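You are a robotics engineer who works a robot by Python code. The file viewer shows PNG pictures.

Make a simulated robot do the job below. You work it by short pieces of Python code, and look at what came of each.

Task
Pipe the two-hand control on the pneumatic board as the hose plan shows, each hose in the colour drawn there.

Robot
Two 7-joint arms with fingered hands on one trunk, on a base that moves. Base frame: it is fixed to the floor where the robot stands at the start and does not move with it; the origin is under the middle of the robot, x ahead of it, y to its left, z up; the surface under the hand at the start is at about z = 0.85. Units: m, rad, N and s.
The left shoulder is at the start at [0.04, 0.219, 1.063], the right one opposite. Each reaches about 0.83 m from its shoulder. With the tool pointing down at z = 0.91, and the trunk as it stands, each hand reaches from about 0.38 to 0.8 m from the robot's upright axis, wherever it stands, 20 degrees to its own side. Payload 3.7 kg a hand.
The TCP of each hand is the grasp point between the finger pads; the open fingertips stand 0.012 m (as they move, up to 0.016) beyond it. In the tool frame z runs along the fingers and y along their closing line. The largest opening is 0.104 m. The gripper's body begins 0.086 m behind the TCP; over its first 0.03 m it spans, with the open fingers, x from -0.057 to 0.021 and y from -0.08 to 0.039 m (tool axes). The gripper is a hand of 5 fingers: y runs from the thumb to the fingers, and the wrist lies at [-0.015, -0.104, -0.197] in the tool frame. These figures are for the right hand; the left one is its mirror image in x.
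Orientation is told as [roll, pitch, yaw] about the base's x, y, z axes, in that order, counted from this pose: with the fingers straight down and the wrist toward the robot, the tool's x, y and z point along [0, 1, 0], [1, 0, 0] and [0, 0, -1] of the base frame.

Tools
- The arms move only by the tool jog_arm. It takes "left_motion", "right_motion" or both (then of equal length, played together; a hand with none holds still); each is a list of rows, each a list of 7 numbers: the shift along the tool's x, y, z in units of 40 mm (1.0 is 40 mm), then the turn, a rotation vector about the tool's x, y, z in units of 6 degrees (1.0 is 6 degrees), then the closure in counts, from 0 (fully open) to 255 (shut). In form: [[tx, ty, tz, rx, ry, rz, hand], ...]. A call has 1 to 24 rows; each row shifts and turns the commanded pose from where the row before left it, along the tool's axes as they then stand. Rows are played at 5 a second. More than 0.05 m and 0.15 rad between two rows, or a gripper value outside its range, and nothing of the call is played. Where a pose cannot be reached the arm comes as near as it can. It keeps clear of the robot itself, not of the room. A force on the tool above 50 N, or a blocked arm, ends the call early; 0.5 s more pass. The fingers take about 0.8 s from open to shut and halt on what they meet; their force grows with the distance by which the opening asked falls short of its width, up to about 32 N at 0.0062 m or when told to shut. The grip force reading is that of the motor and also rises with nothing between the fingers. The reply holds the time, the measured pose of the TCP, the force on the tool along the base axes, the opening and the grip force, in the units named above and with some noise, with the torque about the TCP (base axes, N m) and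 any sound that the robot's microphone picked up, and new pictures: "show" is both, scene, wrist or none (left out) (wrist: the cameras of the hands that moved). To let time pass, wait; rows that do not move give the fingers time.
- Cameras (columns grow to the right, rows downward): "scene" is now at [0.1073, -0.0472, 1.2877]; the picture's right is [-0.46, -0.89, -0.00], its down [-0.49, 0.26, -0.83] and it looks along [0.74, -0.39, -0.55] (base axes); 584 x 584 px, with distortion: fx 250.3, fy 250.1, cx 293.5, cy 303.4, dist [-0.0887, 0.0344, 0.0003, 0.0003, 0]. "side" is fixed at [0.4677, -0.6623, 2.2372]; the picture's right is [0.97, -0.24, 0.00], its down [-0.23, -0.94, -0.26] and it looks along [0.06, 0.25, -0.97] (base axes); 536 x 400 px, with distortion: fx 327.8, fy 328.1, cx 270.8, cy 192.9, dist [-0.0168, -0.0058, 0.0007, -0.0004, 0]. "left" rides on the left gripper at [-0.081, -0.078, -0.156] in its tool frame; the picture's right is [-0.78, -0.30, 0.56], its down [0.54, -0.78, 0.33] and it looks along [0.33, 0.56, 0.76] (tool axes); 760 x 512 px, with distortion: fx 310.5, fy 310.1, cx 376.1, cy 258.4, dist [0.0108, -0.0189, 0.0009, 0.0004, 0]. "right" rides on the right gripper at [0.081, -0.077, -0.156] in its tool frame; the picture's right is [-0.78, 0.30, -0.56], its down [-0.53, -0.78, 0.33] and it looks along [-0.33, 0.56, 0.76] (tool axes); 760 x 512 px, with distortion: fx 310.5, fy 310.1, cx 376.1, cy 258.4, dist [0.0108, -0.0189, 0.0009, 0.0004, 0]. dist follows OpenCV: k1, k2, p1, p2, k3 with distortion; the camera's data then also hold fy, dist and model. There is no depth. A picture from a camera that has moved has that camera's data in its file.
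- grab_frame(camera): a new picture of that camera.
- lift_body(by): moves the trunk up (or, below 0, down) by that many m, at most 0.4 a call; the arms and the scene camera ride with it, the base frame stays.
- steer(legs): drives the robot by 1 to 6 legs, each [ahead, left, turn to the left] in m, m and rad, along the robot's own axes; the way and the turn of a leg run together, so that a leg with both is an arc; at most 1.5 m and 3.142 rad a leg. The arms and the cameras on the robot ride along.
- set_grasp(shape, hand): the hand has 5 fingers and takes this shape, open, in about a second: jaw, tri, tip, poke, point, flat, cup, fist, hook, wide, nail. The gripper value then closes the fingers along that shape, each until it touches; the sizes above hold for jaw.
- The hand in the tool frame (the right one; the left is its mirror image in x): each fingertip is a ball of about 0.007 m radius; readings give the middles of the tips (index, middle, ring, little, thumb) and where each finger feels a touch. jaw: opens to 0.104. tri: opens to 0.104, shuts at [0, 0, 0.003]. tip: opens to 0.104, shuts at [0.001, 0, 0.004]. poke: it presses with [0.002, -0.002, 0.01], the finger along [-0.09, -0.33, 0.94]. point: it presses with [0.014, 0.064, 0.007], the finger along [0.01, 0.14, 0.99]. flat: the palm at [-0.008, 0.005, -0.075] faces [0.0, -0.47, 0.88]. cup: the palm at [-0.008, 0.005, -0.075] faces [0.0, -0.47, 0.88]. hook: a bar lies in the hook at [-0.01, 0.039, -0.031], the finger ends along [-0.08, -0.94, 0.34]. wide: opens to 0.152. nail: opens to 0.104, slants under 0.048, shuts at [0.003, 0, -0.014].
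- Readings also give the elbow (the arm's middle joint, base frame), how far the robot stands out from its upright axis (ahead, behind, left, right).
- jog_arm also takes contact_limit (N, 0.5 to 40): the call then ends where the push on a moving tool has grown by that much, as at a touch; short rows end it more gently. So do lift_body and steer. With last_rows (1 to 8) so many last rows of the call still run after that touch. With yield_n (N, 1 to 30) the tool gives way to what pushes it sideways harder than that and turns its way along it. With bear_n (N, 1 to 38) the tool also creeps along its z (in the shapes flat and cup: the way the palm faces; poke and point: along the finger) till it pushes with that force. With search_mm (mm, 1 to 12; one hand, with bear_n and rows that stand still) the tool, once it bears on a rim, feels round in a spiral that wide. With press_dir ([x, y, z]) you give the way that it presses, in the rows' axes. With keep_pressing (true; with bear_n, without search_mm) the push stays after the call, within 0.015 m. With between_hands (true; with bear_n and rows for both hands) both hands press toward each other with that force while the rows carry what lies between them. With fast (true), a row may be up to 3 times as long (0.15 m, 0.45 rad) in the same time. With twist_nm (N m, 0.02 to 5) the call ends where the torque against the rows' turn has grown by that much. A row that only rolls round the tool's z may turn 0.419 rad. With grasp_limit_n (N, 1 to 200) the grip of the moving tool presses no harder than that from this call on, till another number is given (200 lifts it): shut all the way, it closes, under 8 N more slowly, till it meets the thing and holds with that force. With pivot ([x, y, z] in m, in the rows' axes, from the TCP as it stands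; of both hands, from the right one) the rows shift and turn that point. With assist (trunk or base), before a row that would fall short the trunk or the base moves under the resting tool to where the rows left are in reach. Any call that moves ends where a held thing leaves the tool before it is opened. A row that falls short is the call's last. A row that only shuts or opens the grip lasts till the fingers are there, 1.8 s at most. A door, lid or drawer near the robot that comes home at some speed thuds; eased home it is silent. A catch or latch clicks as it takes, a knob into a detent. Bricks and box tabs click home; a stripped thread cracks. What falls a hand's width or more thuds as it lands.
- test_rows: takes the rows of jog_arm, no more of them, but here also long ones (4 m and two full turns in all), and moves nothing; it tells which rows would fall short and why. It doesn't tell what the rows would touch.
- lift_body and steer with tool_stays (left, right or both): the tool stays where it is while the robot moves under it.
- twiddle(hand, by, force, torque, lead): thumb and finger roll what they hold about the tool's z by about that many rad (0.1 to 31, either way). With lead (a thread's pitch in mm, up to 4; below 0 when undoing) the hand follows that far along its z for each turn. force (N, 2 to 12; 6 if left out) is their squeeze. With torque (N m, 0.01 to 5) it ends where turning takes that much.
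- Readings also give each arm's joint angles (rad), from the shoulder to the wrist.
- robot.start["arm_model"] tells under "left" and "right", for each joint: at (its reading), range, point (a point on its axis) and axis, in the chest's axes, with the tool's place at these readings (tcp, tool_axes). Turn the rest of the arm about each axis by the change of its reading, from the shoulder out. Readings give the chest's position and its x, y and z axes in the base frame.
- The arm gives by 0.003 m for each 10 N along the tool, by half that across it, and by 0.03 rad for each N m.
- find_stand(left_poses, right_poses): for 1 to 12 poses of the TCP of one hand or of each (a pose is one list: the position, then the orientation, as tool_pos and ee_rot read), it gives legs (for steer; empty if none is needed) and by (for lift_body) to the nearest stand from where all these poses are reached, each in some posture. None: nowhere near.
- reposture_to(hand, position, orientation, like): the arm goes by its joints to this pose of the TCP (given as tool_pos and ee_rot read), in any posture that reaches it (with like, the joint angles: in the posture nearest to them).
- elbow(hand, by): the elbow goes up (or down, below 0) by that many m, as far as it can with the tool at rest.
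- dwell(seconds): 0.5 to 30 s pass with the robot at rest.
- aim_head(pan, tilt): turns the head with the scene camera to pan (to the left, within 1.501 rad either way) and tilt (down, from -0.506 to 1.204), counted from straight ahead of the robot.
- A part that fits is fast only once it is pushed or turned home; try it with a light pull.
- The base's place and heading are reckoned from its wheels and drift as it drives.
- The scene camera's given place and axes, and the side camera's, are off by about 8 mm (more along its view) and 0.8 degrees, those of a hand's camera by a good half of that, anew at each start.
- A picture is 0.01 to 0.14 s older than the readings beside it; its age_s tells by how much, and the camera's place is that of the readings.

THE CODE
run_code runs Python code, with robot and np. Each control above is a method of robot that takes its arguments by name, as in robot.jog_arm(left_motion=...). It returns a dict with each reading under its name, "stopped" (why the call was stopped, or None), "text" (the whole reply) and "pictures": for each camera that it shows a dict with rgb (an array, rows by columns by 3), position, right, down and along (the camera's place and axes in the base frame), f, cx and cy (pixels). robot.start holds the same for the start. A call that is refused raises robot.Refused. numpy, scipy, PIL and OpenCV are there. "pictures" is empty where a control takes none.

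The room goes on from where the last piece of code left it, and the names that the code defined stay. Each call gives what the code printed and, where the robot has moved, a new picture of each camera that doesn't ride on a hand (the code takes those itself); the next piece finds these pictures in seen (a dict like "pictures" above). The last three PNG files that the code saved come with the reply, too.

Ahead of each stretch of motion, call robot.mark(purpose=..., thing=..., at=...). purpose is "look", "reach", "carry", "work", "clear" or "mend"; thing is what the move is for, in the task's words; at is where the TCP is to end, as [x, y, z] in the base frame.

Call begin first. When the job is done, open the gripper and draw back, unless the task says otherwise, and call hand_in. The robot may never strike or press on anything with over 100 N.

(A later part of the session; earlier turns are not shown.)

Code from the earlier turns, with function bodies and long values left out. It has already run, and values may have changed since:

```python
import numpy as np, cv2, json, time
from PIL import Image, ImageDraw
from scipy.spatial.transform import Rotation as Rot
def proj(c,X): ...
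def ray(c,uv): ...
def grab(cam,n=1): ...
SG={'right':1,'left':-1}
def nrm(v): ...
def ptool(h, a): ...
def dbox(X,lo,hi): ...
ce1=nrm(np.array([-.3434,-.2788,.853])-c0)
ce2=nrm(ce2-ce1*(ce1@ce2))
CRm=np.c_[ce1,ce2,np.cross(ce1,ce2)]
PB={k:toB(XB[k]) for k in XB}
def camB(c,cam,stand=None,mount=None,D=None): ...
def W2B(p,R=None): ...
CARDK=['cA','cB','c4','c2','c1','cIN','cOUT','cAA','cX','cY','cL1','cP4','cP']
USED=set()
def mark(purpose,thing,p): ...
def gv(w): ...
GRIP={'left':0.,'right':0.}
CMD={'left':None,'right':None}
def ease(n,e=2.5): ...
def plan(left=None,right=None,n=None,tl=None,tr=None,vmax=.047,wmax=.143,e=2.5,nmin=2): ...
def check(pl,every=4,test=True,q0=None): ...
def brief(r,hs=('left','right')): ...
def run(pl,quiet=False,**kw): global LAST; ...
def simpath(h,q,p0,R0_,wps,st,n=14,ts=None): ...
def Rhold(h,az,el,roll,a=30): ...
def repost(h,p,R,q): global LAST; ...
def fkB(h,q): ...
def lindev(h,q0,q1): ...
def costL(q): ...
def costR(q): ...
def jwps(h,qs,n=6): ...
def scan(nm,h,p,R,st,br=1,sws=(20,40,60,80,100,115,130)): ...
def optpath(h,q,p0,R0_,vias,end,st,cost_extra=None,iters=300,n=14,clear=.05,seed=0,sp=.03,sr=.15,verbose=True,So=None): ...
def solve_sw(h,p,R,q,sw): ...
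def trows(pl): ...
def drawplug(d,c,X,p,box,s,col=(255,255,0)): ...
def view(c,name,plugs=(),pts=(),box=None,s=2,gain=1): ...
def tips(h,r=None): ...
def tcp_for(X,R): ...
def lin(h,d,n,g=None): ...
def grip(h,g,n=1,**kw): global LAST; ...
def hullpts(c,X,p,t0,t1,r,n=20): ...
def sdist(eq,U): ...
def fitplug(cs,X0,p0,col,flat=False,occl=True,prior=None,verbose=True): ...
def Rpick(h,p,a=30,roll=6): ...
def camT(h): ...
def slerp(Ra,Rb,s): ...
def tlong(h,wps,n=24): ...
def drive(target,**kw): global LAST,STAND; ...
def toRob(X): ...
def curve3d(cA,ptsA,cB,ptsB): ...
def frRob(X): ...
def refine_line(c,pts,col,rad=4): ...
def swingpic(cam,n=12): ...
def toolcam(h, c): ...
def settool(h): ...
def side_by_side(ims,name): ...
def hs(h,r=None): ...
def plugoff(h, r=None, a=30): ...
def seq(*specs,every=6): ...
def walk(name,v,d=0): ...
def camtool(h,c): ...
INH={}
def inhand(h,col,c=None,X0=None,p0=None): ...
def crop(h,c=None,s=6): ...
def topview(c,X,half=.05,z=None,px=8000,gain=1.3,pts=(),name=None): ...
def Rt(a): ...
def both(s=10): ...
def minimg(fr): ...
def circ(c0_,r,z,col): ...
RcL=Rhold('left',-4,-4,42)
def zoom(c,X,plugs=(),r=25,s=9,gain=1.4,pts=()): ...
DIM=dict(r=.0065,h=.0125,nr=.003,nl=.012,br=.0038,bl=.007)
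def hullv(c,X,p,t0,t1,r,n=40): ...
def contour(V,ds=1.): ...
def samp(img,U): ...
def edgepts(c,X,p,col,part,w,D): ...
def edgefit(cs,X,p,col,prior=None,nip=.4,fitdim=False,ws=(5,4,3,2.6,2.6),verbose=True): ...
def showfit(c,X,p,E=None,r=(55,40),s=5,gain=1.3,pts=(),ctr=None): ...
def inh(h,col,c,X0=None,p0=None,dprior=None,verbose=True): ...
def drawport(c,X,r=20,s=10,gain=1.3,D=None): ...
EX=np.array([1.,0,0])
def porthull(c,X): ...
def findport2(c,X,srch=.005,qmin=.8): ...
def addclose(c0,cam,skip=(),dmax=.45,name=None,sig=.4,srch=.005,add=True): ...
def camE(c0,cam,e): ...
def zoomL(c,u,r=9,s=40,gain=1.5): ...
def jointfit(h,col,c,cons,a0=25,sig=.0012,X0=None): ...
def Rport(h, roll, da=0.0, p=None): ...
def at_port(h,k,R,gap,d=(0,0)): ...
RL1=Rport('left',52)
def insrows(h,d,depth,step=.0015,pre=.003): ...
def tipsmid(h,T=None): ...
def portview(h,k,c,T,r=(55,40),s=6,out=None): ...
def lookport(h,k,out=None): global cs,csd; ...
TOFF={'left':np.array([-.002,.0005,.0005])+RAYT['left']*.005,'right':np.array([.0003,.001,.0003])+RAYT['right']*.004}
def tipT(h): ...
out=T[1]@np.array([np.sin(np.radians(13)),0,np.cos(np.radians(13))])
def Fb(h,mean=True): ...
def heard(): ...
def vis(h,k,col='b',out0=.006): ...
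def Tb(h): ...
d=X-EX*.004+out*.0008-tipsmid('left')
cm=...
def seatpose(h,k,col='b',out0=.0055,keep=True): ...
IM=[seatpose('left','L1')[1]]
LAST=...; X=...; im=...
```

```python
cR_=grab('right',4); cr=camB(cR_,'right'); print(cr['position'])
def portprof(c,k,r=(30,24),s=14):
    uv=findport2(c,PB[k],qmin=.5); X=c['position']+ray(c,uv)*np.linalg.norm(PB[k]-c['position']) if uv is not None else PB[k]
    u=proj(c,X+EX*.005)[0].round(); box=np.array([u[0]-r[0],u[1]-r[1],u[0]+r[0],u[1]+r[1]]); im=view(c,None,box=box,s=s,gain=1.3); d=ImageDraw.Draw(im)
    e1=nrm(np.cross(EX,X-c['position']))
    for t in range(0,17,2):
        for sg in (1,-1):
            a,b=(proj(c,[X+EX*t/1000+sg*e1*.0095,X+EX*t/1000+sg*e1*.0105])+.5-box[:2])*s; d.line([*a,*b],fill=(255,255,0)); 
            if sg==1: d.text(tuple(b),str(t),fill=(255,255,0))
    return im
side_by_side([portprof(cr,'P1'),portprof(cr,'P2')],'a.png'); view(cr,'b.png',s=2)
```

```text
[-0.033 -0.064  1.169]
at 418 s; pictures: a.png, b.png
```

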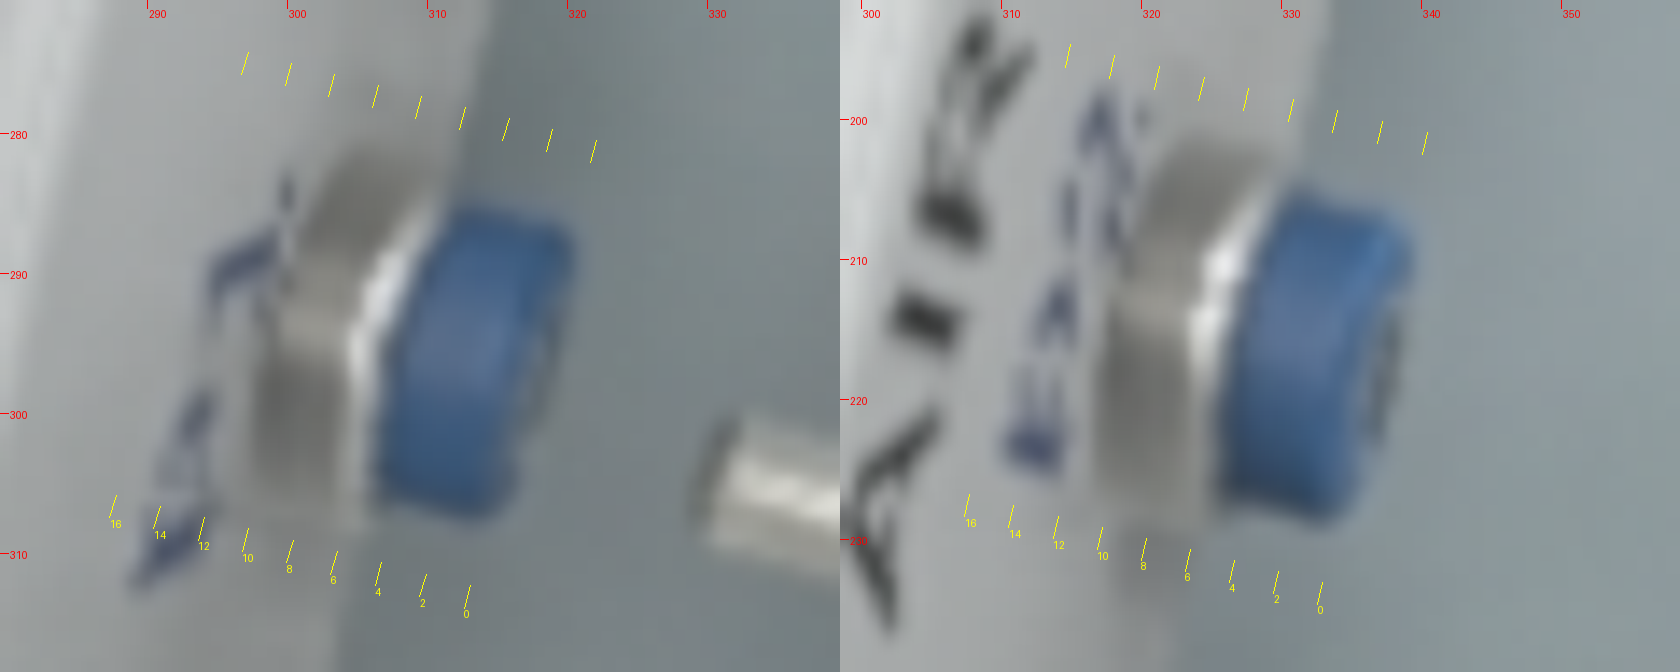

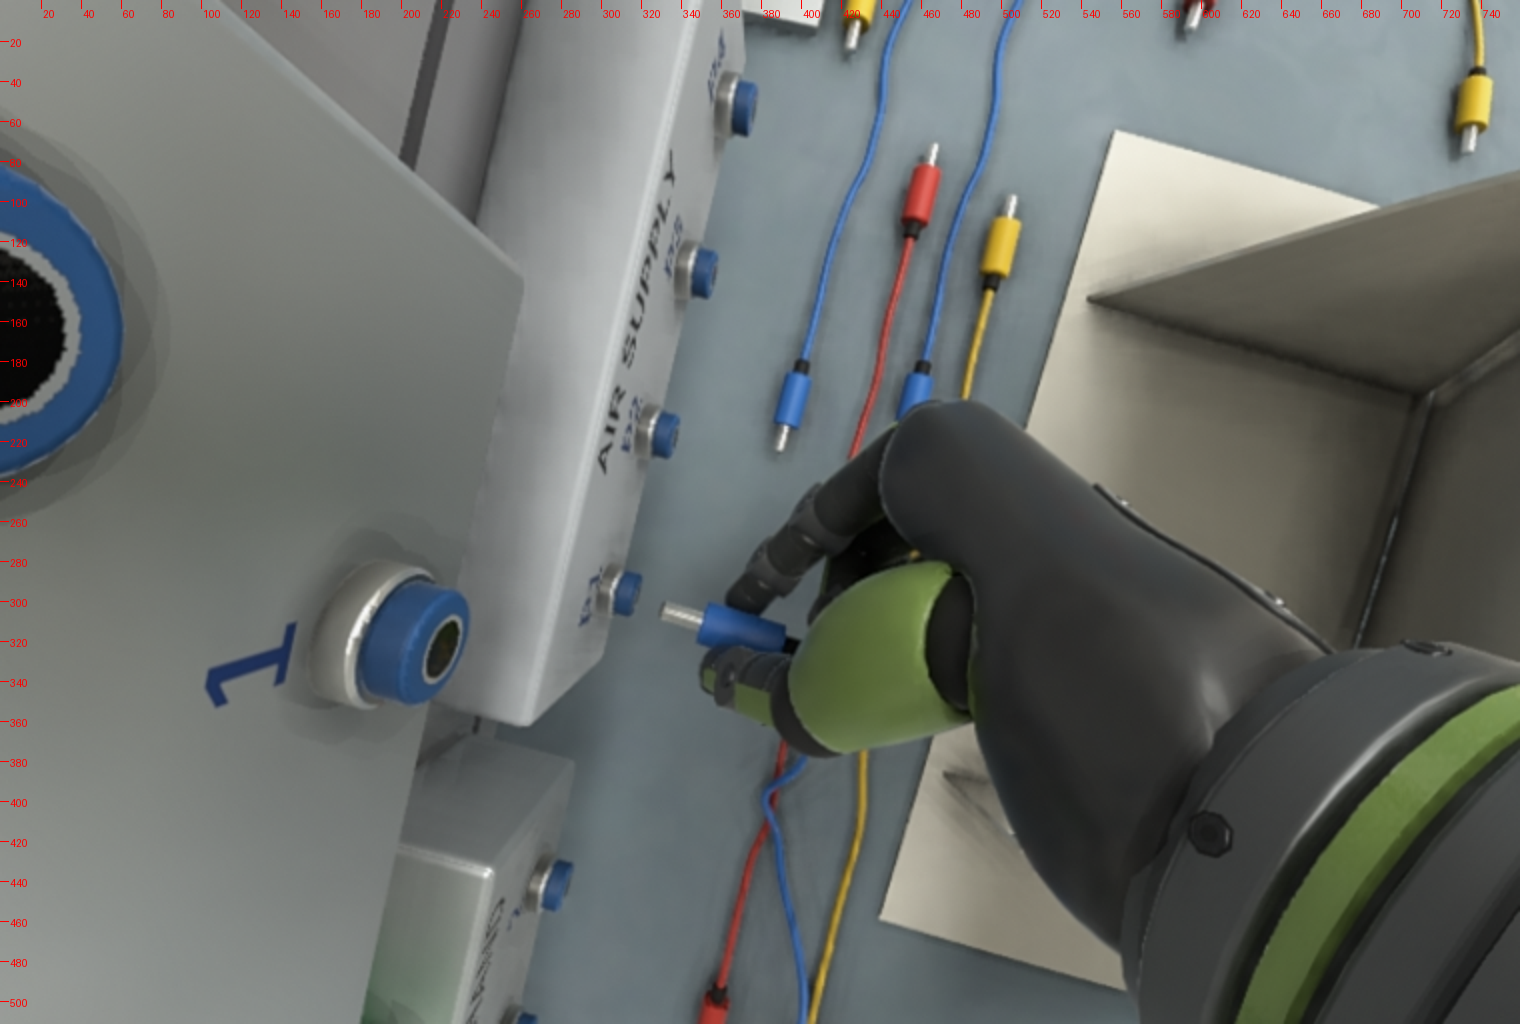

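```python
mark('work','blue hose plug into left hand valve port 1',CMD['left'][0]+[.007,0,0])
run(lin('left',[.010,0,0],5),quiet=True); print(Fb('left',False),Tb('left'),heard(),hs('left')); X,im=seatpose('left','L1'); IM=[im]
F0=Fb('left',False)[0]
grip('left',255,1,grasp_limit_n=32)
pl=lin('left',[.036,0,0],9); ok=run(pl,contact_limit=float(min(40,33+F0))); print(Fb('left',False),Tb('left'),heard(),hs('left')); X,im=seatpose('left','L1',keep=False); IM.append(im)
side_by_side(IM,'a.png')
```

```text
[-8.3  1.1  0.1] [0.03 0.03 0.01] [] w 8.8 gf 12.2 idx [-0.3 10.3  3.8] th [  0.5 -11.6   3.4] touch [[-1.5, 7.1, 3.9], None, None, None, [1.2, -6.9, 3.3]]
   showing 6.1 mm, tilt 1.2 deg, tips-plug [-2.1 -1.1 -1.8] 40 
  ! left joints allow a turn about the tool's z of: [1.396, -0.175]
l p [-23.7 265.6 986. ] F [-7.3  0.2 -0.9] T [0.02 0.04 0.04] w 0.0069 gf 32 q [ 1.36  0.43 -1.2   0.77 -1.72  1.37 -1.13] sw 71 dev [-4.2  0.2 -1.6] 0.2deg
   tips [-0.0003, 0.0103, 0.0038] [0.0015, -0.0105, 0.0025] touch [[-0.0007, 0.008, 0.004], None, None, None, [0.0009, -0.0058, 0.0011]]
STOPPED stopped in row 9 (left hand): the force on the tool changed by as much as was asked; the commanded pose now lies on the row's line, as far along as the tool got
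  ! left hand out of reach, approached as far as the arm can: row 8 (row 8: the arm is stretched; short by 0.005 m and 0.0 rad)
  ! left joints allow a turn about the tool's z of: [0.0, 0.0]
  ! stopped in row 9 (left hand): the force on the tool changed by as much as was asked; the commanded pose now lies on the row's line, as far along as the tool got
l p [  0.3 251.3 976.6] F [-8.9 -6.   0. ] T [-0.04  0.1   0.16] w 0.0051 gf 32 q [ 1.46  0.11 -1.2   0.1  -1.68  1.35 -1.47] sw -112 dev [-16.2 -14.1 -11. ] 2.6deg
[-8.9 -6.   0. ] [-0.04  0.1   0.16] [] w 5.1 gf 31.8 idx [-2.7  0.2  0.8] th [ 4.8  2.1 -3.3] touch [[-3.4, 5.1, -6.9], None, None, None, [2.1, -1.0, -11.4]]
   showing 7.3 mm, tilt 3.1 deg, tips-plug [ 19.8 -12.2  -8.3] 12 NO PORT
at 423 s; pictures: scene, side, a.png
```

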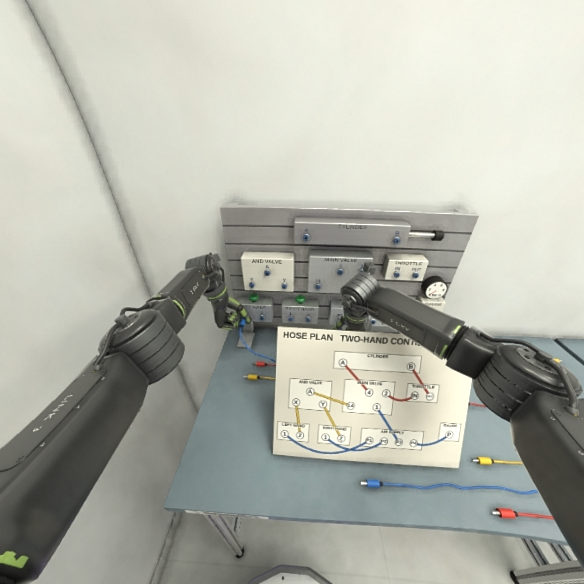

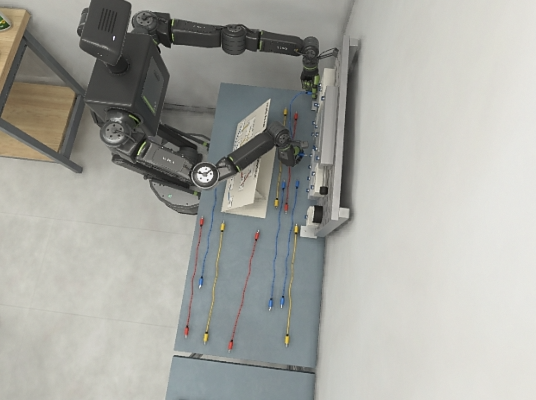

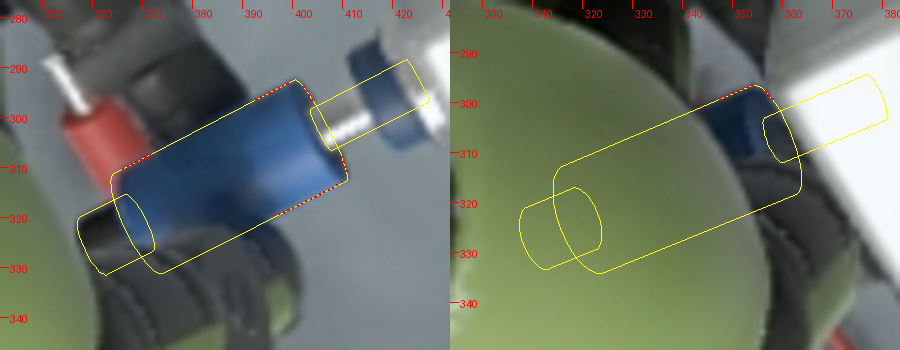

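```python
p,R=CMD['left']
mark('mend','blue hose plug in left hand valve port 1',p+[-.03,.013,.009])
pl=plan(left=[(p+[-.004,.002,.001],R,gv(.024)),(p+[-.014,.009,.006],R,gv(.024)),(p+[-.028,.013,.009],RL1,gv(.022))],tl=[.35,.7,1],n=8); Q=check(pl,0)
run(pl,grasp_limit_n=12); print(hs('left')); X,im=seatpose('left','L1',keep=False)
side_by_side([im.resize((540,420)),view(LAST['pictures']['left'] if 'left' in LAST['pictures'] else grab('left'),None,box=(300,200,620,410),s=2)],'a.png')
```

```text
rows 8
left card 0.156 gus 0.223 board -0.003 table 0.105 wall 0.042 other 0.234 chest 0.113 -err -0.029 lim 0.050
['every row is in reach']
  ! left joints allow a turn about the tool's z of: [1.396, -0.175]
l p [-27.8 268.6 987.8] F [0.5 0.4 0.2] T [ 0.01 -0.01  0.02] w 0.0208 gf 0 q [ 1.35  0.48 -1.2   0.84 -1.72  1.36 -1.1 ] sw 72 dev [-0.8  3.7  1.9] 0.5deg
w 20.8 gf 0.0 idx [ 0.5 18.7  3.9] th [  0.4 -19.5   2.6] touch None
   showing 8.7 mm, tilt 0.9 deg, tips-plug [-3.9  2.6  1. ] 86
at 426 s; pictures: scene, side, a.png
```

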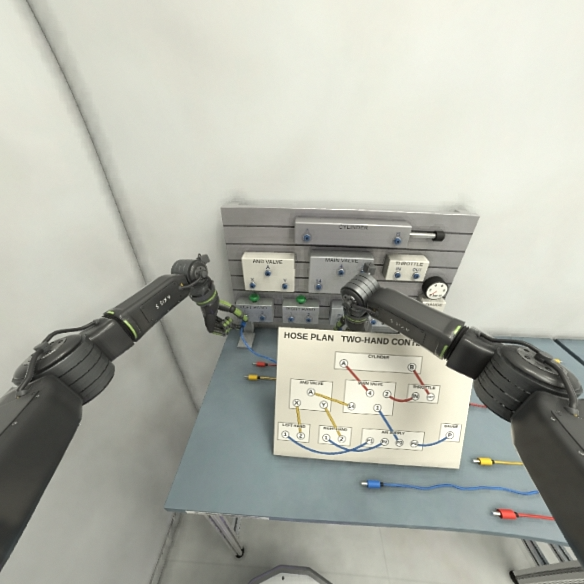

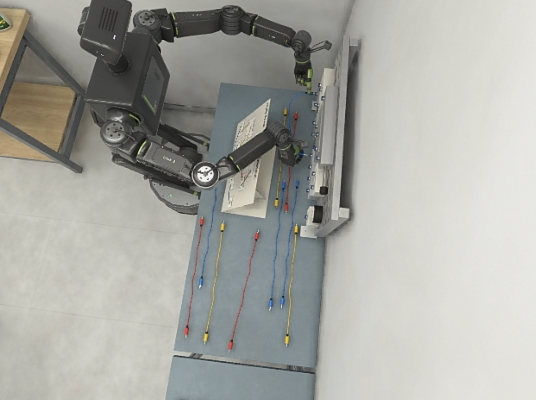

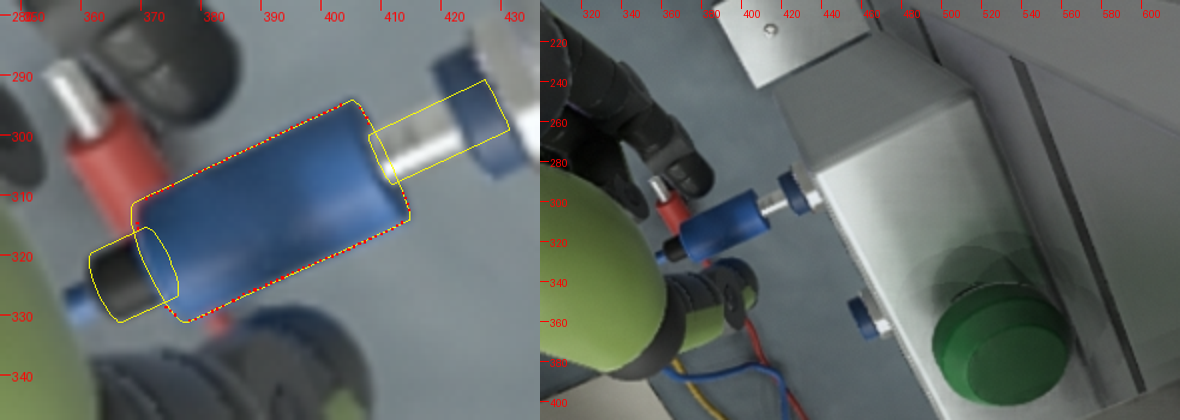

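```python
d=X-EX*.005+out*.0005-tipsmid('left'); run(lin('left',d,2),quiet=True); X,im=seatpose('left','L1',out0=.0087,keep=False); IM=[im]
grip('left',255,1,grasp_limit_n=14)
mark('work','blue hose plug into left hand valve port 1',CMD['left'][0]+[.004,0,0])
run(lin('left',[.0125,0,0],7),quiet=True); print(Fb('left',False),Tb('left'),heard(),hs('left')); X,im=seatpose('left','L1'); IM.append(im)
side_by_side(IM,'a.png')
```

```text
showing 8.8 mm, tilt 0.8 deg, tips-plug [-5.2 -0.4 -0.5] 83 
  ! left joints allow a turn about the tool's z of: [1.396, -0.349]
l p [-28.9 265.3 987.1] F [-0.2  0.3 -0.7] T [0.04 0.04 0.02] w 0.0076 gf 14 q [ 1.34  0.48 -1.2   0.86 -1.72  1.36 -1.09] sw 72 dev [-0.9 -1.7  0.6] 0.2deg
   tips [-0.0014, 0.0099, 0.005] [-0.001, -0.0126, 0.0029] touch [[-0.0016, 0.006, 0.0034], None, None, None, [-0.0008, -0.0069, 0.0037]]
[-11.6   1.4  -0.1] [-0.06  0.06  0.03] [] w 7.7 gf 14.1 idx [-0.9 11.1  3.8] th [  2.8 -12.    1.9] touch [[-1.1, 6.8, 4.8], None, None, None, [3.1, -7.4, 3.4]]
   showing 4.4 mm, tilt 1.1 deg, tips-plug [-1.8  0.9 -0.1] 38
at 430 s; pictures: scene, side, a.png
```

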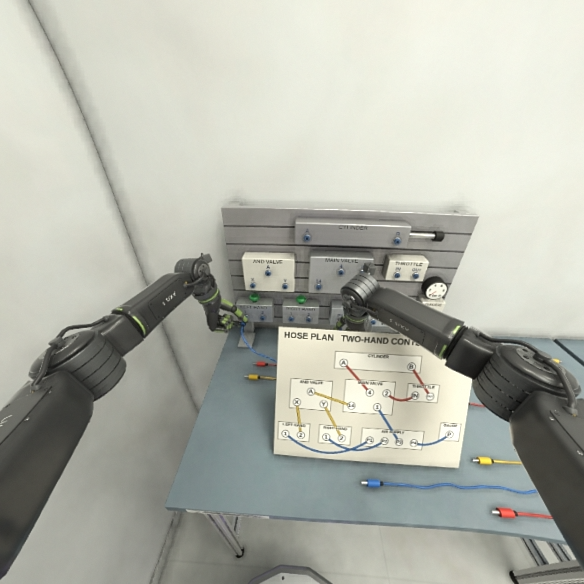

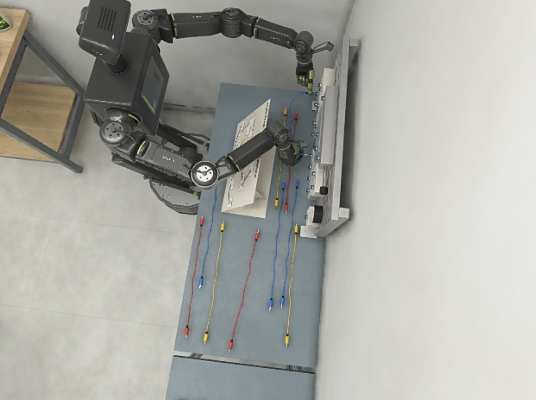

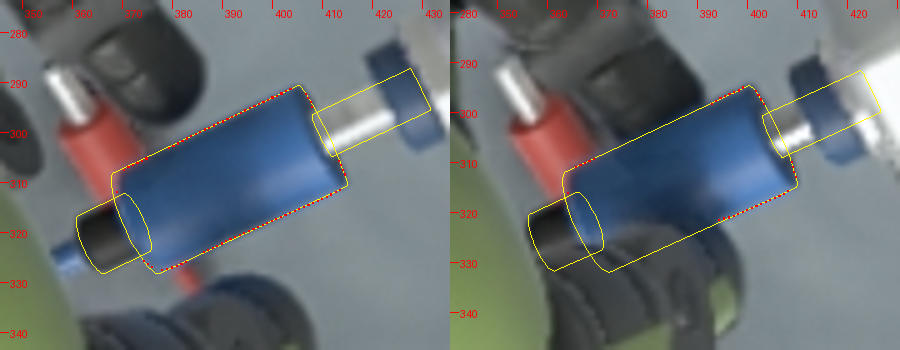

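```python
p,R=CMD['left']
pl=plan(left=[(p+[-.0055,-.0005,0],R,255)],n=2); run(pl,quiet=True); print(Fb('left',False))
grip('left',gv(.026),1); X,im=seatpose('left','L1',keep=False); USED.add('L1')
p,R=CMD['left']; pL_=np.array([-.10,.27,1.19])
pl=plan(left=[(p-out*.03+[-.003,0,0],R,gv(.03)),(np.array([-.06,.29,1.08]),slerp(R,RcL,.4),gv(.03)),(pL_,RcL,gv(.03))],n=12); check(pl,0,test=False)
mark('clear','blue hose plug in left hand valve port 1',pL_); run(pl)
cR_=grab('right',3); TR=toolcam('right',cR_); csd=camB(grab('side',4),'side'); cs=camB(grab('scene',3),'scene')
X,p,im2=inh('right','b',cR_,X0=np.array([-.002,.002,.007]),p0=ptool('right',23))
side_by_side([im.resize((514,400)),im2,showfit(csd,TR[0]+TR[1]@X,TR[1]@p,r=(10,10),s=20,pts=[PB['P1']])],'a.png')
print('tips mid',(np.array(LAST['right_fingertips'])[[0,4]].mean(0)+TOFF['right'])*1000, hs('right'))
```

```text
[-5.6  1.5 -0.1]
  ! left joints allow a turn about the tool's z of: [1.396, -0.175]
l p [-24.6 267.4 987.1] F [-0.9 -0.  -0.4] T [0.01 0.   0.01] w 0.0293 gf 0 q [ 1.35  0.45 -1.2   0.8  -1.72  1.36 -1.12] sw 71 dev [-3.6  0.9  0.6] 0.3deg
   tips [0.0008, 0.0209, 0.0041] [0.0006, -0.0214, 0.0032] touch None
   showing 4.5 mm, tilt 1.5 deg, tips-plug [-3.8  1.2 -0.6] 91 
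rows 12
left card 0.158 gus 0.228 board 0.021 table 0.118 wall 0.073 other 0.223 chest 0.151 -err -0.000 lim 0.270
  ! left joints allow a turn about the tool's z of: [1.92, -4.014]
l p [ -98.9  267.  1190.4] F [-0.6  0.1 -0.1] T [ 0.02 -0.    0.  ] w 0.0309 gf 0 q [ 1.66  0.66 -1.19  1.43 -1.77  1.73 -0.58] sw 73 dev [ 1.1 -3.   0.4] 0.5deg
  inh r [-4.2  4.2 11.7] a 17.5 yaw -7.2 tip [19.6  1.1 19.2] dist 205.3 n 33 38
tips mid [-0.522  1.68   7.472] w 5.8 gf 3.0 idx [ 1.1 10.8  4.5] th [  0.6 -12.6   3.3] touch [[1.0, 7.2, 3.6], None, None, None, [0.3, -6.4, 4.8]]
at 436 s; pictures: scene, side, a.png
```

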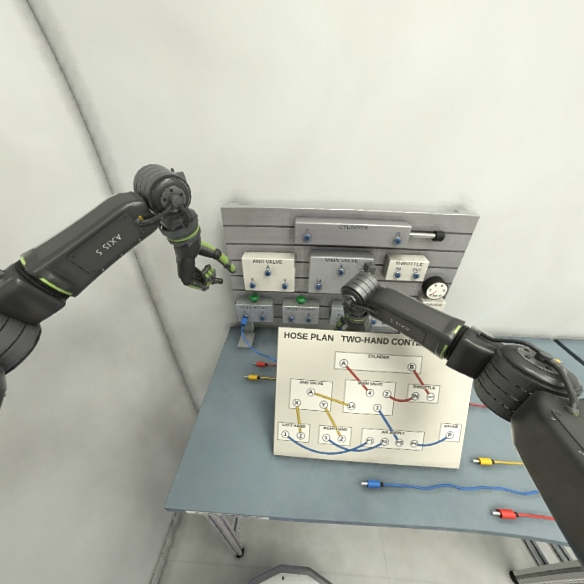

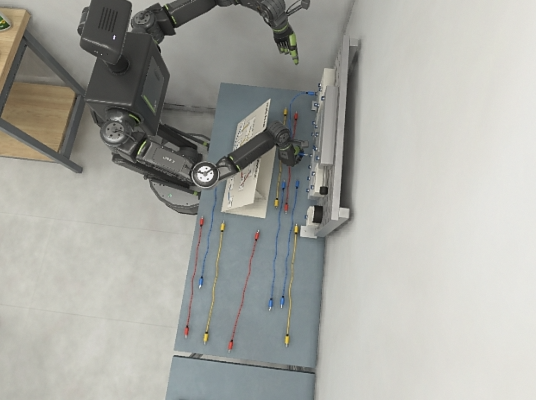

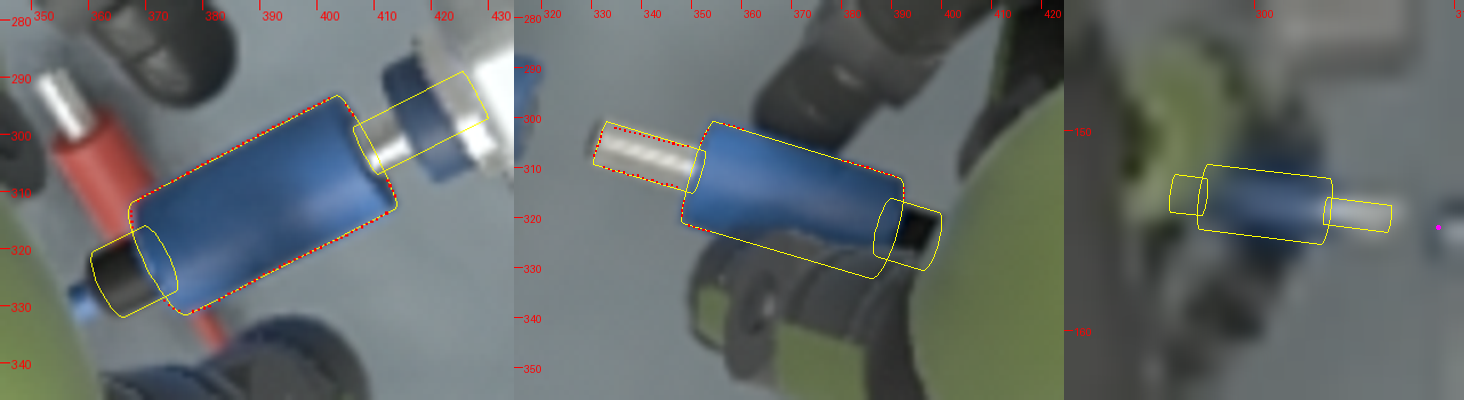

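```python
def fithand(h,col,c,a0,dlt=0.,sa=4.,sd=.0012,sy=3.,verbose=True):
    # plug in the tool frame: picture + its axis passes the pinch (dlt outside) + its tilt is near a0
    ct=camtool(h,c); m=np.array(LAST[h+'_fingertips'])[[0,4]].mean(0)+TOFF[h]; p0=ptool(h,a0); dn=np.array([-SG[h]*p0[2],0,abs(p0[0])])
    def pr(X,p):
        v=X-m; v=v-p*(v@p); a=np.degrees(np.arctan2(p[2],p[0]*SG[h]))
        return np.array([(v@dn-dlt)/sd,(a-a0)/sa,np.degrees(p[1])/sy])*.9
    X,p=fitplug([ct],m+dn*dlt,p0,col,prior=lambda X,p:pr(X,p)*2,verbose=False)
    X,p,E=edgefit([ct],X,p,col,prior=pr,verbose=False,ws=(4,3,2.6,2.6)); INH[h]=(X,p); v=X-m
    if verbose: print('  hand',h[0],(X*1000).round(1),'a %.1f yaw %.1f'%(np.degrees(np.arctan2(p[2],p[0]*SG[h])),np.degrees(np.arcsin(p[1]))),'tip',(tipT(h)*1000).round(1),'ahead %.1f out %.1f y %.1f'%(v@p*1000,(v-p*(v@p))@dn*1000,(v-p*(v@p))[1]*1000),'dist %.1f'%(np.linalg.norm(X-ct['position'])*1000),len(E[0][1]))
    return showfit(ct,X,p,E[0],ctr=[0,0,.004],r=(50,40))
im=fithand('right','b',cR_,21,-.0005,sd=.0005); CMD['right']=TR
cr=camB(cR_,'right')
def portmeas(h,k,c):
    uv=findport2(c,PB[k],srch=.001,qmin=.6)
    if uv is None or np.linalg.norm(uv-proj(c,PB[k])[0])>7: print('  port not measured'); return PB[k].copy()
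    return c['position']+ray(c,uv)*np.linalg.norm(PB[k]-c['position'])
Pm=portmeas('right','P1',cr); print('port',((Pm-PB['P1'])*1000).round(1),'nipple-port',((TR[0]+TR[1]@tipT('right')-Pm)*1000).round(1),'dir',TR[1]@INH['right'][1])
# camera body from the pictures
cam=camtool('right',cR_); print(cam['position'],cam['along'])
u=proj(csd,cr['position'])[0].round(); us=proj(cs,cr['position'])[0].round()
side_by_side([im,view(csd,None,pts=[cr['position'],PB['M2']],box=(u[0]-20,u[1]-20,u[0]+20,u[1]+20),s=10,gain=1.5)],'a.png')
```

```text
hand r [-1.5  1.6  6.6] a 24.1 yaw -3.4 tip [22.2  0.  17.2] ahead -1.2 out -0.4 y -0.2 dist 198.9 34
port [-0.9  0.2 -0.1] nipple-port [-8.3  1.8 -2.9] dir [ 0.996 -0.07   0.06 ]
[ 0.082 -0.077 -0.156] [-0.34   0.555  0.759]
at 436 s; pictures: a.png
```

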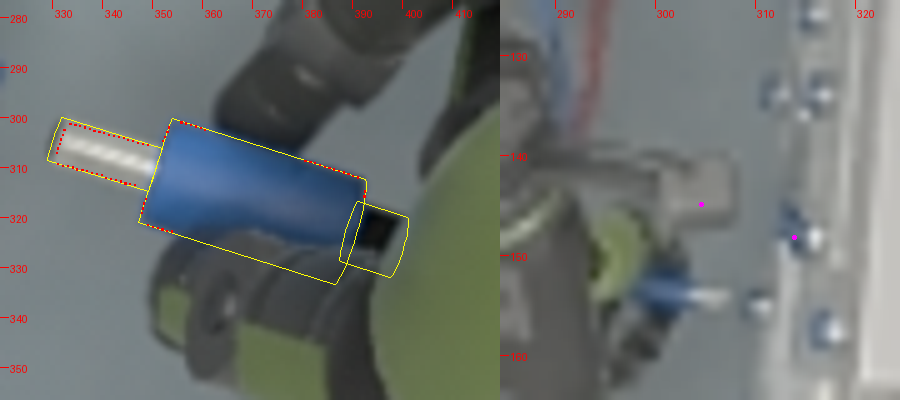

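```python
import inspect
import types
print(LAST['text'])
c0=grab('right',2); c=camB(c0,'right'); cs=camB(grab('scene',2),'scene'); csd=camB(grab('side',2),'side')
view(c,'a.png',s=1.6,gain=1.3); view(cs,'b.png',s=1.8,gain=1.3); view(csd,'c.png',s=2,gain=1.2)
```

```text
t: 436.4
left_tool_pos: [0.7685, 0.0834, 1.1904]
left_ee_rot: [-0.436, 0.736, 1.186]
left_contact_force: [-0.5, 0.3, -0.1]
left_torque: [0.02, -0.01, 0.0]
left_grip_width: 0.0309
left_gripper_force: 0.1
left_shape: tip
left_fingertips: [[0.0001, 0.0216, 0.0043], [0.0096, -0.0044, -0.0483], [0.0252, -0.0068, -0.0546], [0.0364, -0.0084, -0.0621], [-0.0007, -0.0236, 0.0029]]
left_joint angles: [1.66, 0.66, -1.189, 1.429, -1.773, 1.728, -0.581]
left_elbow: [0.5634, 0.392, 1.2629]
right_tool_pos: [0.7229, -0.2102, 0.9846]
right_ee_rot: [0.449, 0.637, -2.038]
right_contact_force: [0.0, -0.3, 0.6]
right_torque: [0.0, -0.01, -0.02]
right_grip_width: 0.0058
right_gripper_force: 3.0
right_shape: tip
right_fingertips: [[0.0011, 0.0108, 0.0045], [-0.0087, -0.0026, -0.0533], [-0.0245, -0.0057, -0.0605], [-0.0368, -0.0074, -0.0661], [0.0006, -0.0126, 0.0033]]
right_touch: [[0.001, 0.0072, 0.0036], -, -, -, [0.0003, -0.0064, 0.0048]]
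right_joint angles: [1.395, 0.328, -1.412, 1.122, -2.079, 1.403, -0.4]
right_elbow: [0.3452, -0.2762, 1.1837]
left joints allow a turn about the tool's z of: [1.92, -4.014]
trunk travel left (down, up): [-0.472, -0.001]
robot x, y, heading: [0.1372, 0.1311, -0.375]
stands out: [0.683, 0.286, 0.476, 0.374]
chest position: [0.1426, 0.1272, 1.2338]
chest axes: [[0.9309, -0.3652, -0.0038], [0.3652, 0.9309, -0.0006], [0.0038, -0.0008, 1.0]]
head pan, tilt: [0.052, 0.618]
at 436 s; pictures: a.png, b.png, c.png
```

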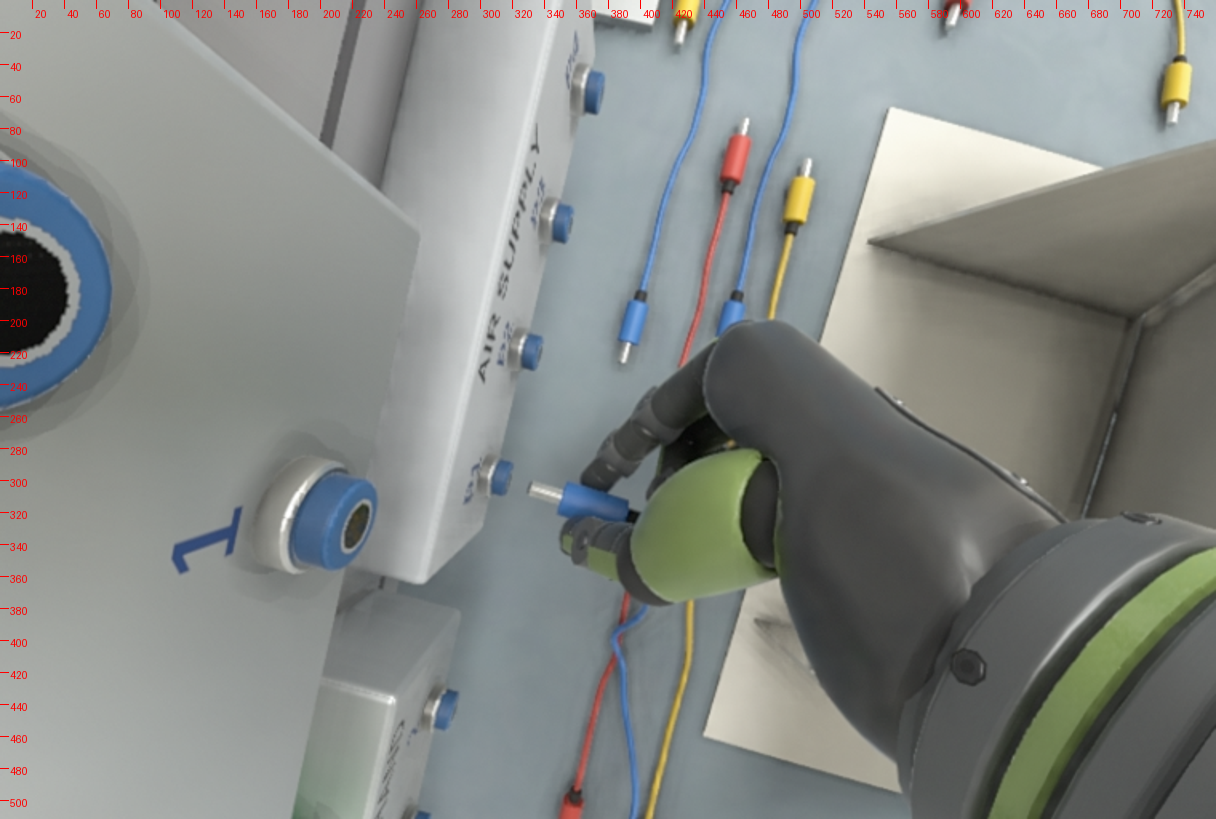

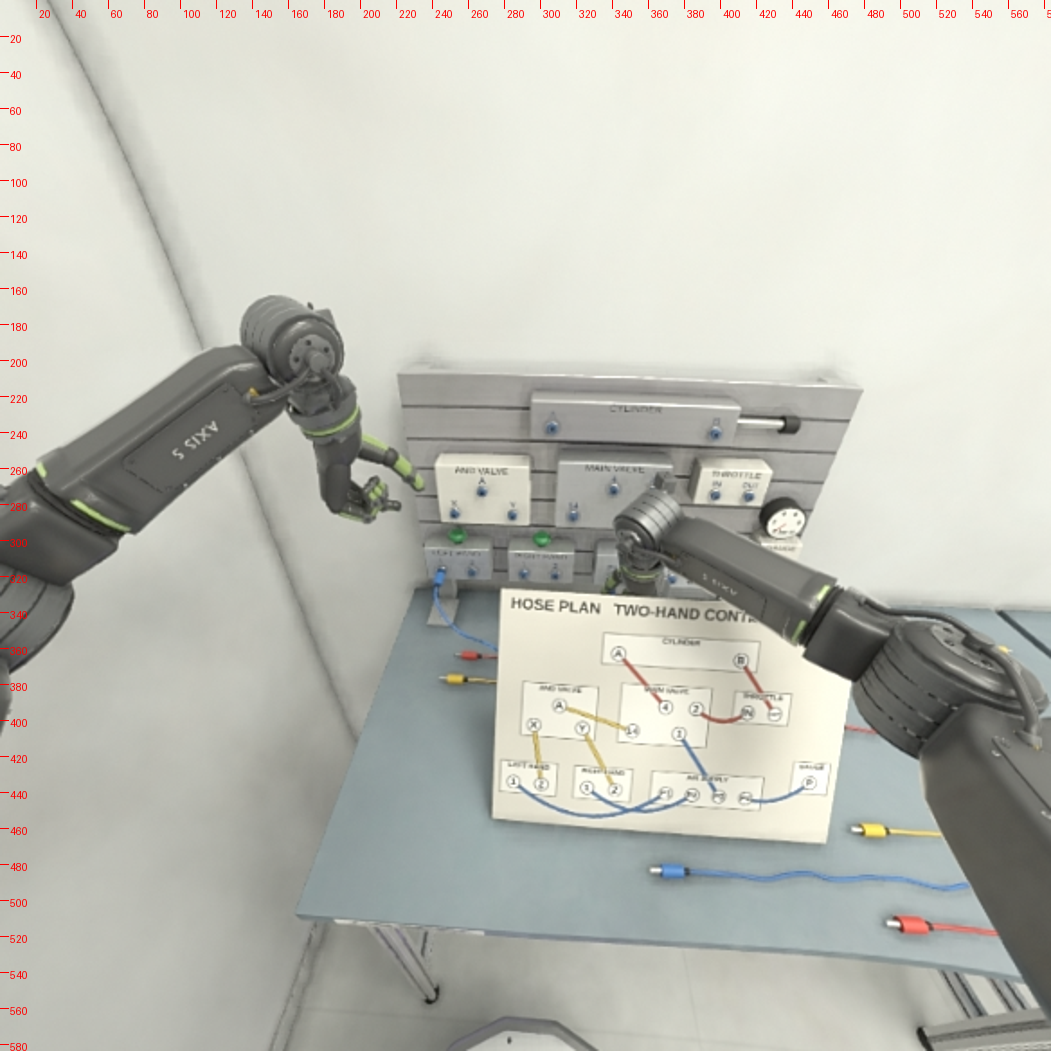

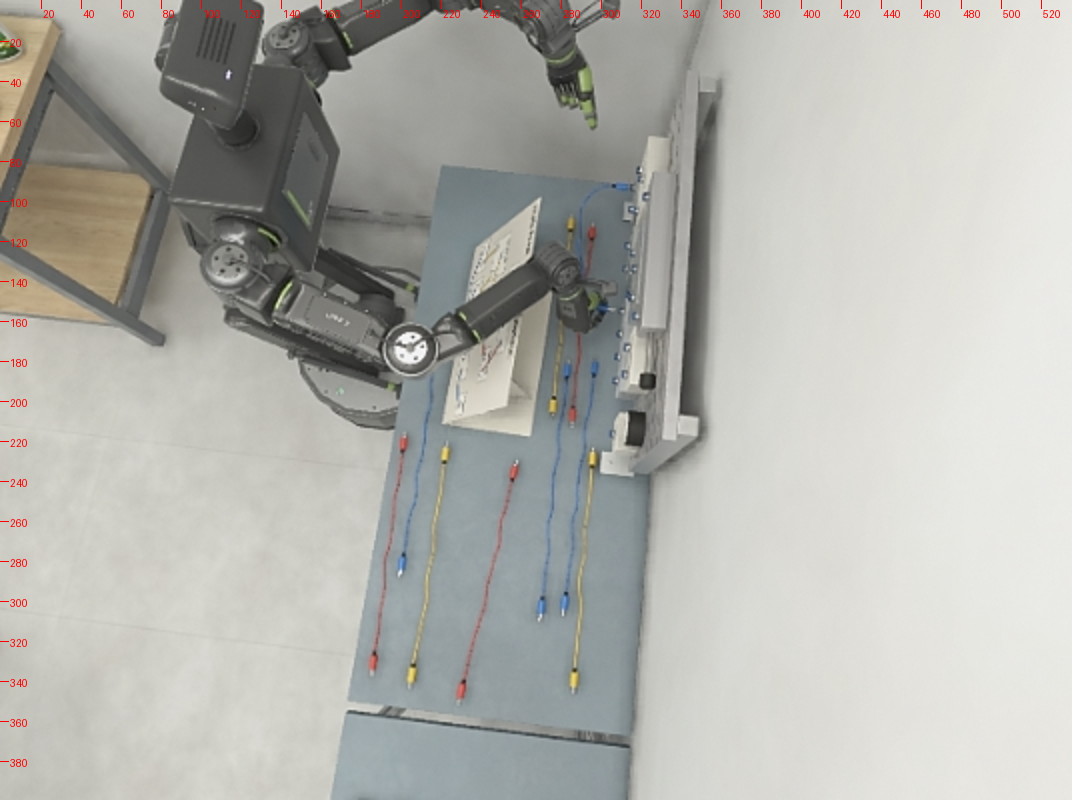

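```python
h='right'; k='P1'
c0=settool(h); c0=grab(h,3); c=camB(c0,h); T=toolcam(h,c0); CMD[h]=T
im=fithand(h,'b',c0,24); Pm=portmeas(h,k,c); d=Pm-(T[0]+T[1]@tipT(h)); print('d',(d*1000).round(1),'dir',(T[1]@INH[h][1]).round(3),(Pm-PB[k])*1000)
side_by_side([im.resize((600,480)),portview(h,k,c,T)],'a.png')
```

```text
hand r [-1.9  1.9  7.1] a 26.9 yaw -2.3 tip [21.3  0.8 18.9] ahead -1.4 out 0.3 y 0.1 dist 199.6 31
d [ 8.3 -2.3  5. ] dir [ 0.998 -0.056  0.009] [-0.922  0.241 -0.119]
at 436 s; pictures: a.png
```

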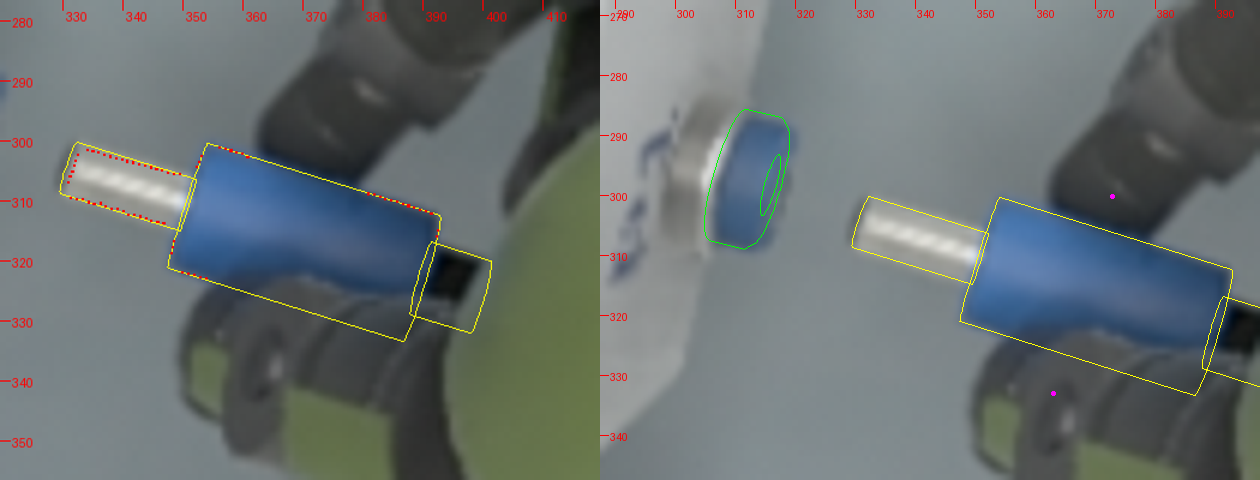

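```python
d=np.array([.0083,-.0021,.004])
mark('work','blue hose into air supply P1',CMD[h][0]+d+[.009,0,0])
run(insrows(h,d,.006),contact_limit=2)
c0=grab(h,2); c=camB(c0,h); T=toolcam(h,c0); CMD[h]=T
print('nipple-port',((T[0]+T[1]@tipT(h)-Pm)*1000).round(1),hs(h))
side_by_side([portview(h,k,c,T),view(c,None,s=480/512,gain=1.3)],'a.png')
```

```text
STOPPED stopped in row 8 (right hand): the force on the tool changed by as much as was asked; the commanded pose now lies on the row's line, as far along as the tool got
  ! right joints allow a turn about the tool's z of: [0.698, -1.222]
  ! stopped in row 8 (right hand): the force on the tool changed by as much as was asked; the commanded pose now lies on the row's line, as far along as the tool got
r p [-24.3 -23.9 987.3] F [-1.1  0.2  0.3] T [ 0.   -0.01  0.  ] w 0.0058 gf 3 q [ 1.4   0.3  -1.41  1.05 -2.07  1.39 -0.44] sw 80 dev [-3.   1.4  0.7] 0.3deg
nipple-port [ 3.8  1.9 -1.2] w 5.8 gf 3.4 idx [ 1.1 10.8  4.5] th [  0.6 -12.6   3.3] touch [[0.8, 6.4, 4.1], None, None, None, [-0.3, -7.1, 4.2]]
at 439 s; pictures: scene, side, a.png
```

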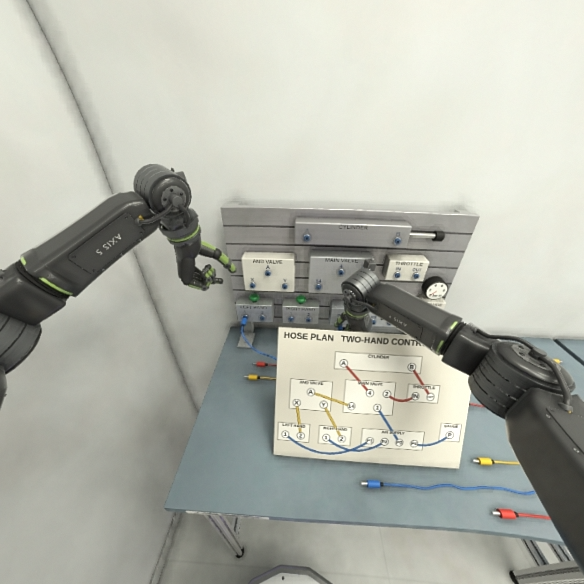

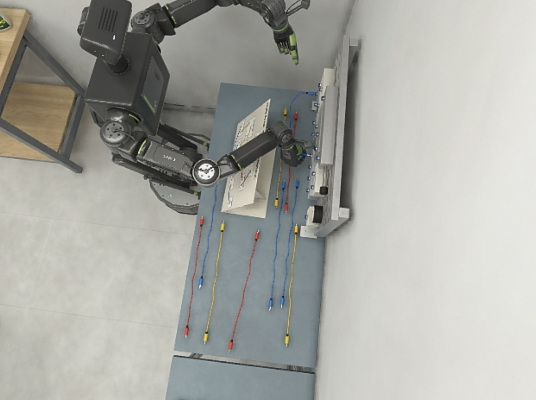

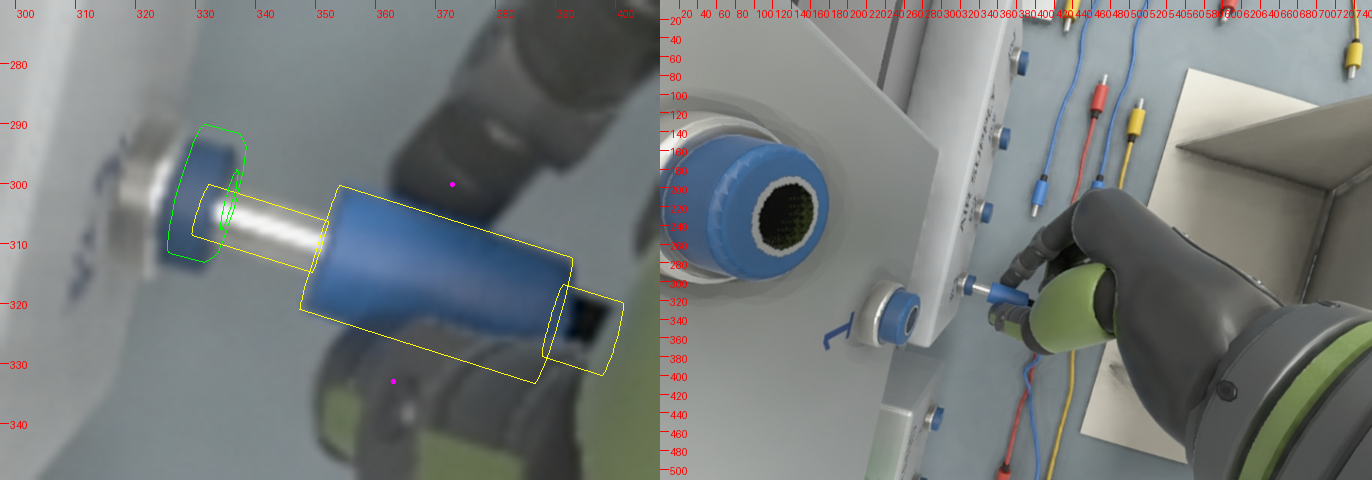

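```python
def pushrows(h,dx,lean=0.,n=5,d=(0,0)):
    p,R=CMD[h]; m=tipsmid(h); P=[];Rs=[]
    for s in np.linspace(0,1,n+1):
        Q=Rot.from_rotvec(R[:,1]*np.radians(lean)*min(1,s*1.6)).as_matrix()
        P.append(m+s*np.array([dx,d[0],d[1]])+Q@(p-m)); Rs.append(Q@R)
    P=np.array(P);Rs=np.array(Rs); dp=np.einsum('nji,nj->ni',Rs[:-1],np.diff(P,axis=0)); dr=Rot.from_matrix(np.einsum('nji,njk->nik',Rs[:-1],Rs[1:])).as_rotvec()
    return {h:dict(P=P,R=Rs,rows=np.c_[dp/.04,np.degrees(dr)/6,np.full(n,GRIP[h])])}
for L in (3,-3):
    pl=pushrows(h,.013,L); p1,R1=pl[h]['P'][-1],pl[h]['R'][-1]; print(L,(p1+R1@camtool(h,c0)['position']).round(4),c['position'].round(4)); check(pl,0,test=False)
```

```text
3 [-0.018 -0.066  1.174] [-0.022 -0.067  1.174]
rows 5
Traceback (most recent call last):
  File "code168", line 9, in <module>
    pl=pushrows(h,.013,L); p1,R1=pl[h]['P'][-1],pl[h]['R'][-1]; print(L,(p1+R1@camtool(h,c0)['position']).round(4),c['position'].round(4)); check(pl,0,test=False)
                                                                                                                                            ~~~~~^^^^^^^^^^^^^^^^^
TypeError: unsupported operand type(s) for -: 'float' and 'dict'
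at 439 s; pictures: none, as the robot has not moved
```

```python
print(ce1,ce2,{k:(PB[k]*1000).round(1) for k in CARDK[:3]})
cam0=c0
CARD0=np.array([-.338,.139,.853])
print([((PB[k]-CARD0)@CRm[:,2]*1000).round(1) for k in CARDK])
def envd(S):
    X=S[:,:3]; r=S[:,3]; Y=(X-CARD0)@CRm; sn=np.sign(CRm[0,2])
    return dict(card=(dbox(Y,[0,0,min(0,.004*sn)],[.419,.301,max(0,.004*sn)])-r).min(),
      gus=min((dbox(X,[-.3,-.23,.85],[-.17,-.2,.97])-r).min(),(dbox(X,[-.3,.05,.85],[-.17,.08,.97])-r).min()),
      board=min((dbox(X,[.008,-.33,.96],[.1,.29,1.28])-r).min(),(dbox(X,[.045,-.345,.85],[.1,.305,1.3])-r).min()),
      table=(dbox(X,[-.45,-2,.82],[.12,.345,.85])-r).min(), wall=min((.62-X[:,1]-r).min(),(.115-X[:,0]-r).min()))
print(CARD0+ce2*.301, CARD0+ce2*.301+ce1*.419)
pl=pushrows(h,.013,3); check(pl,0,test=True)
```

```text
[-0.027 -1.     0.   ] [ 0.502 -0.013  0.865] {'cA': array([-220. ,   -2.9, 1051.6]), 'cB': array([-224.5, -146.9, 1051.7]), 'c4': array([-253.5,  -62.9,  997.2])}
[np.float64(-5.6), np.float64(-5.0), np.float64(-5.3), np.float64(-5.1), np.float64(-5.2), np.float64(-5.2), np.float64(-4.8), np.float64(-5.8), np.float64(-6.0), np.float64(-5.8), np.float64(-5.9), np.float64(-4.8), np.float64(-4.6)]
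[-0.187  0.135  1.113] [-0.198 -0.284  1.113]
rows 5
right card 0.021 gus 0.116 board 0.007 table 0.117 wall 0.114 other 0.216 chest 0.128 -err -0.000 lim 0.625
['every row is in reach']
at 439 s; pictures: scene, side
```

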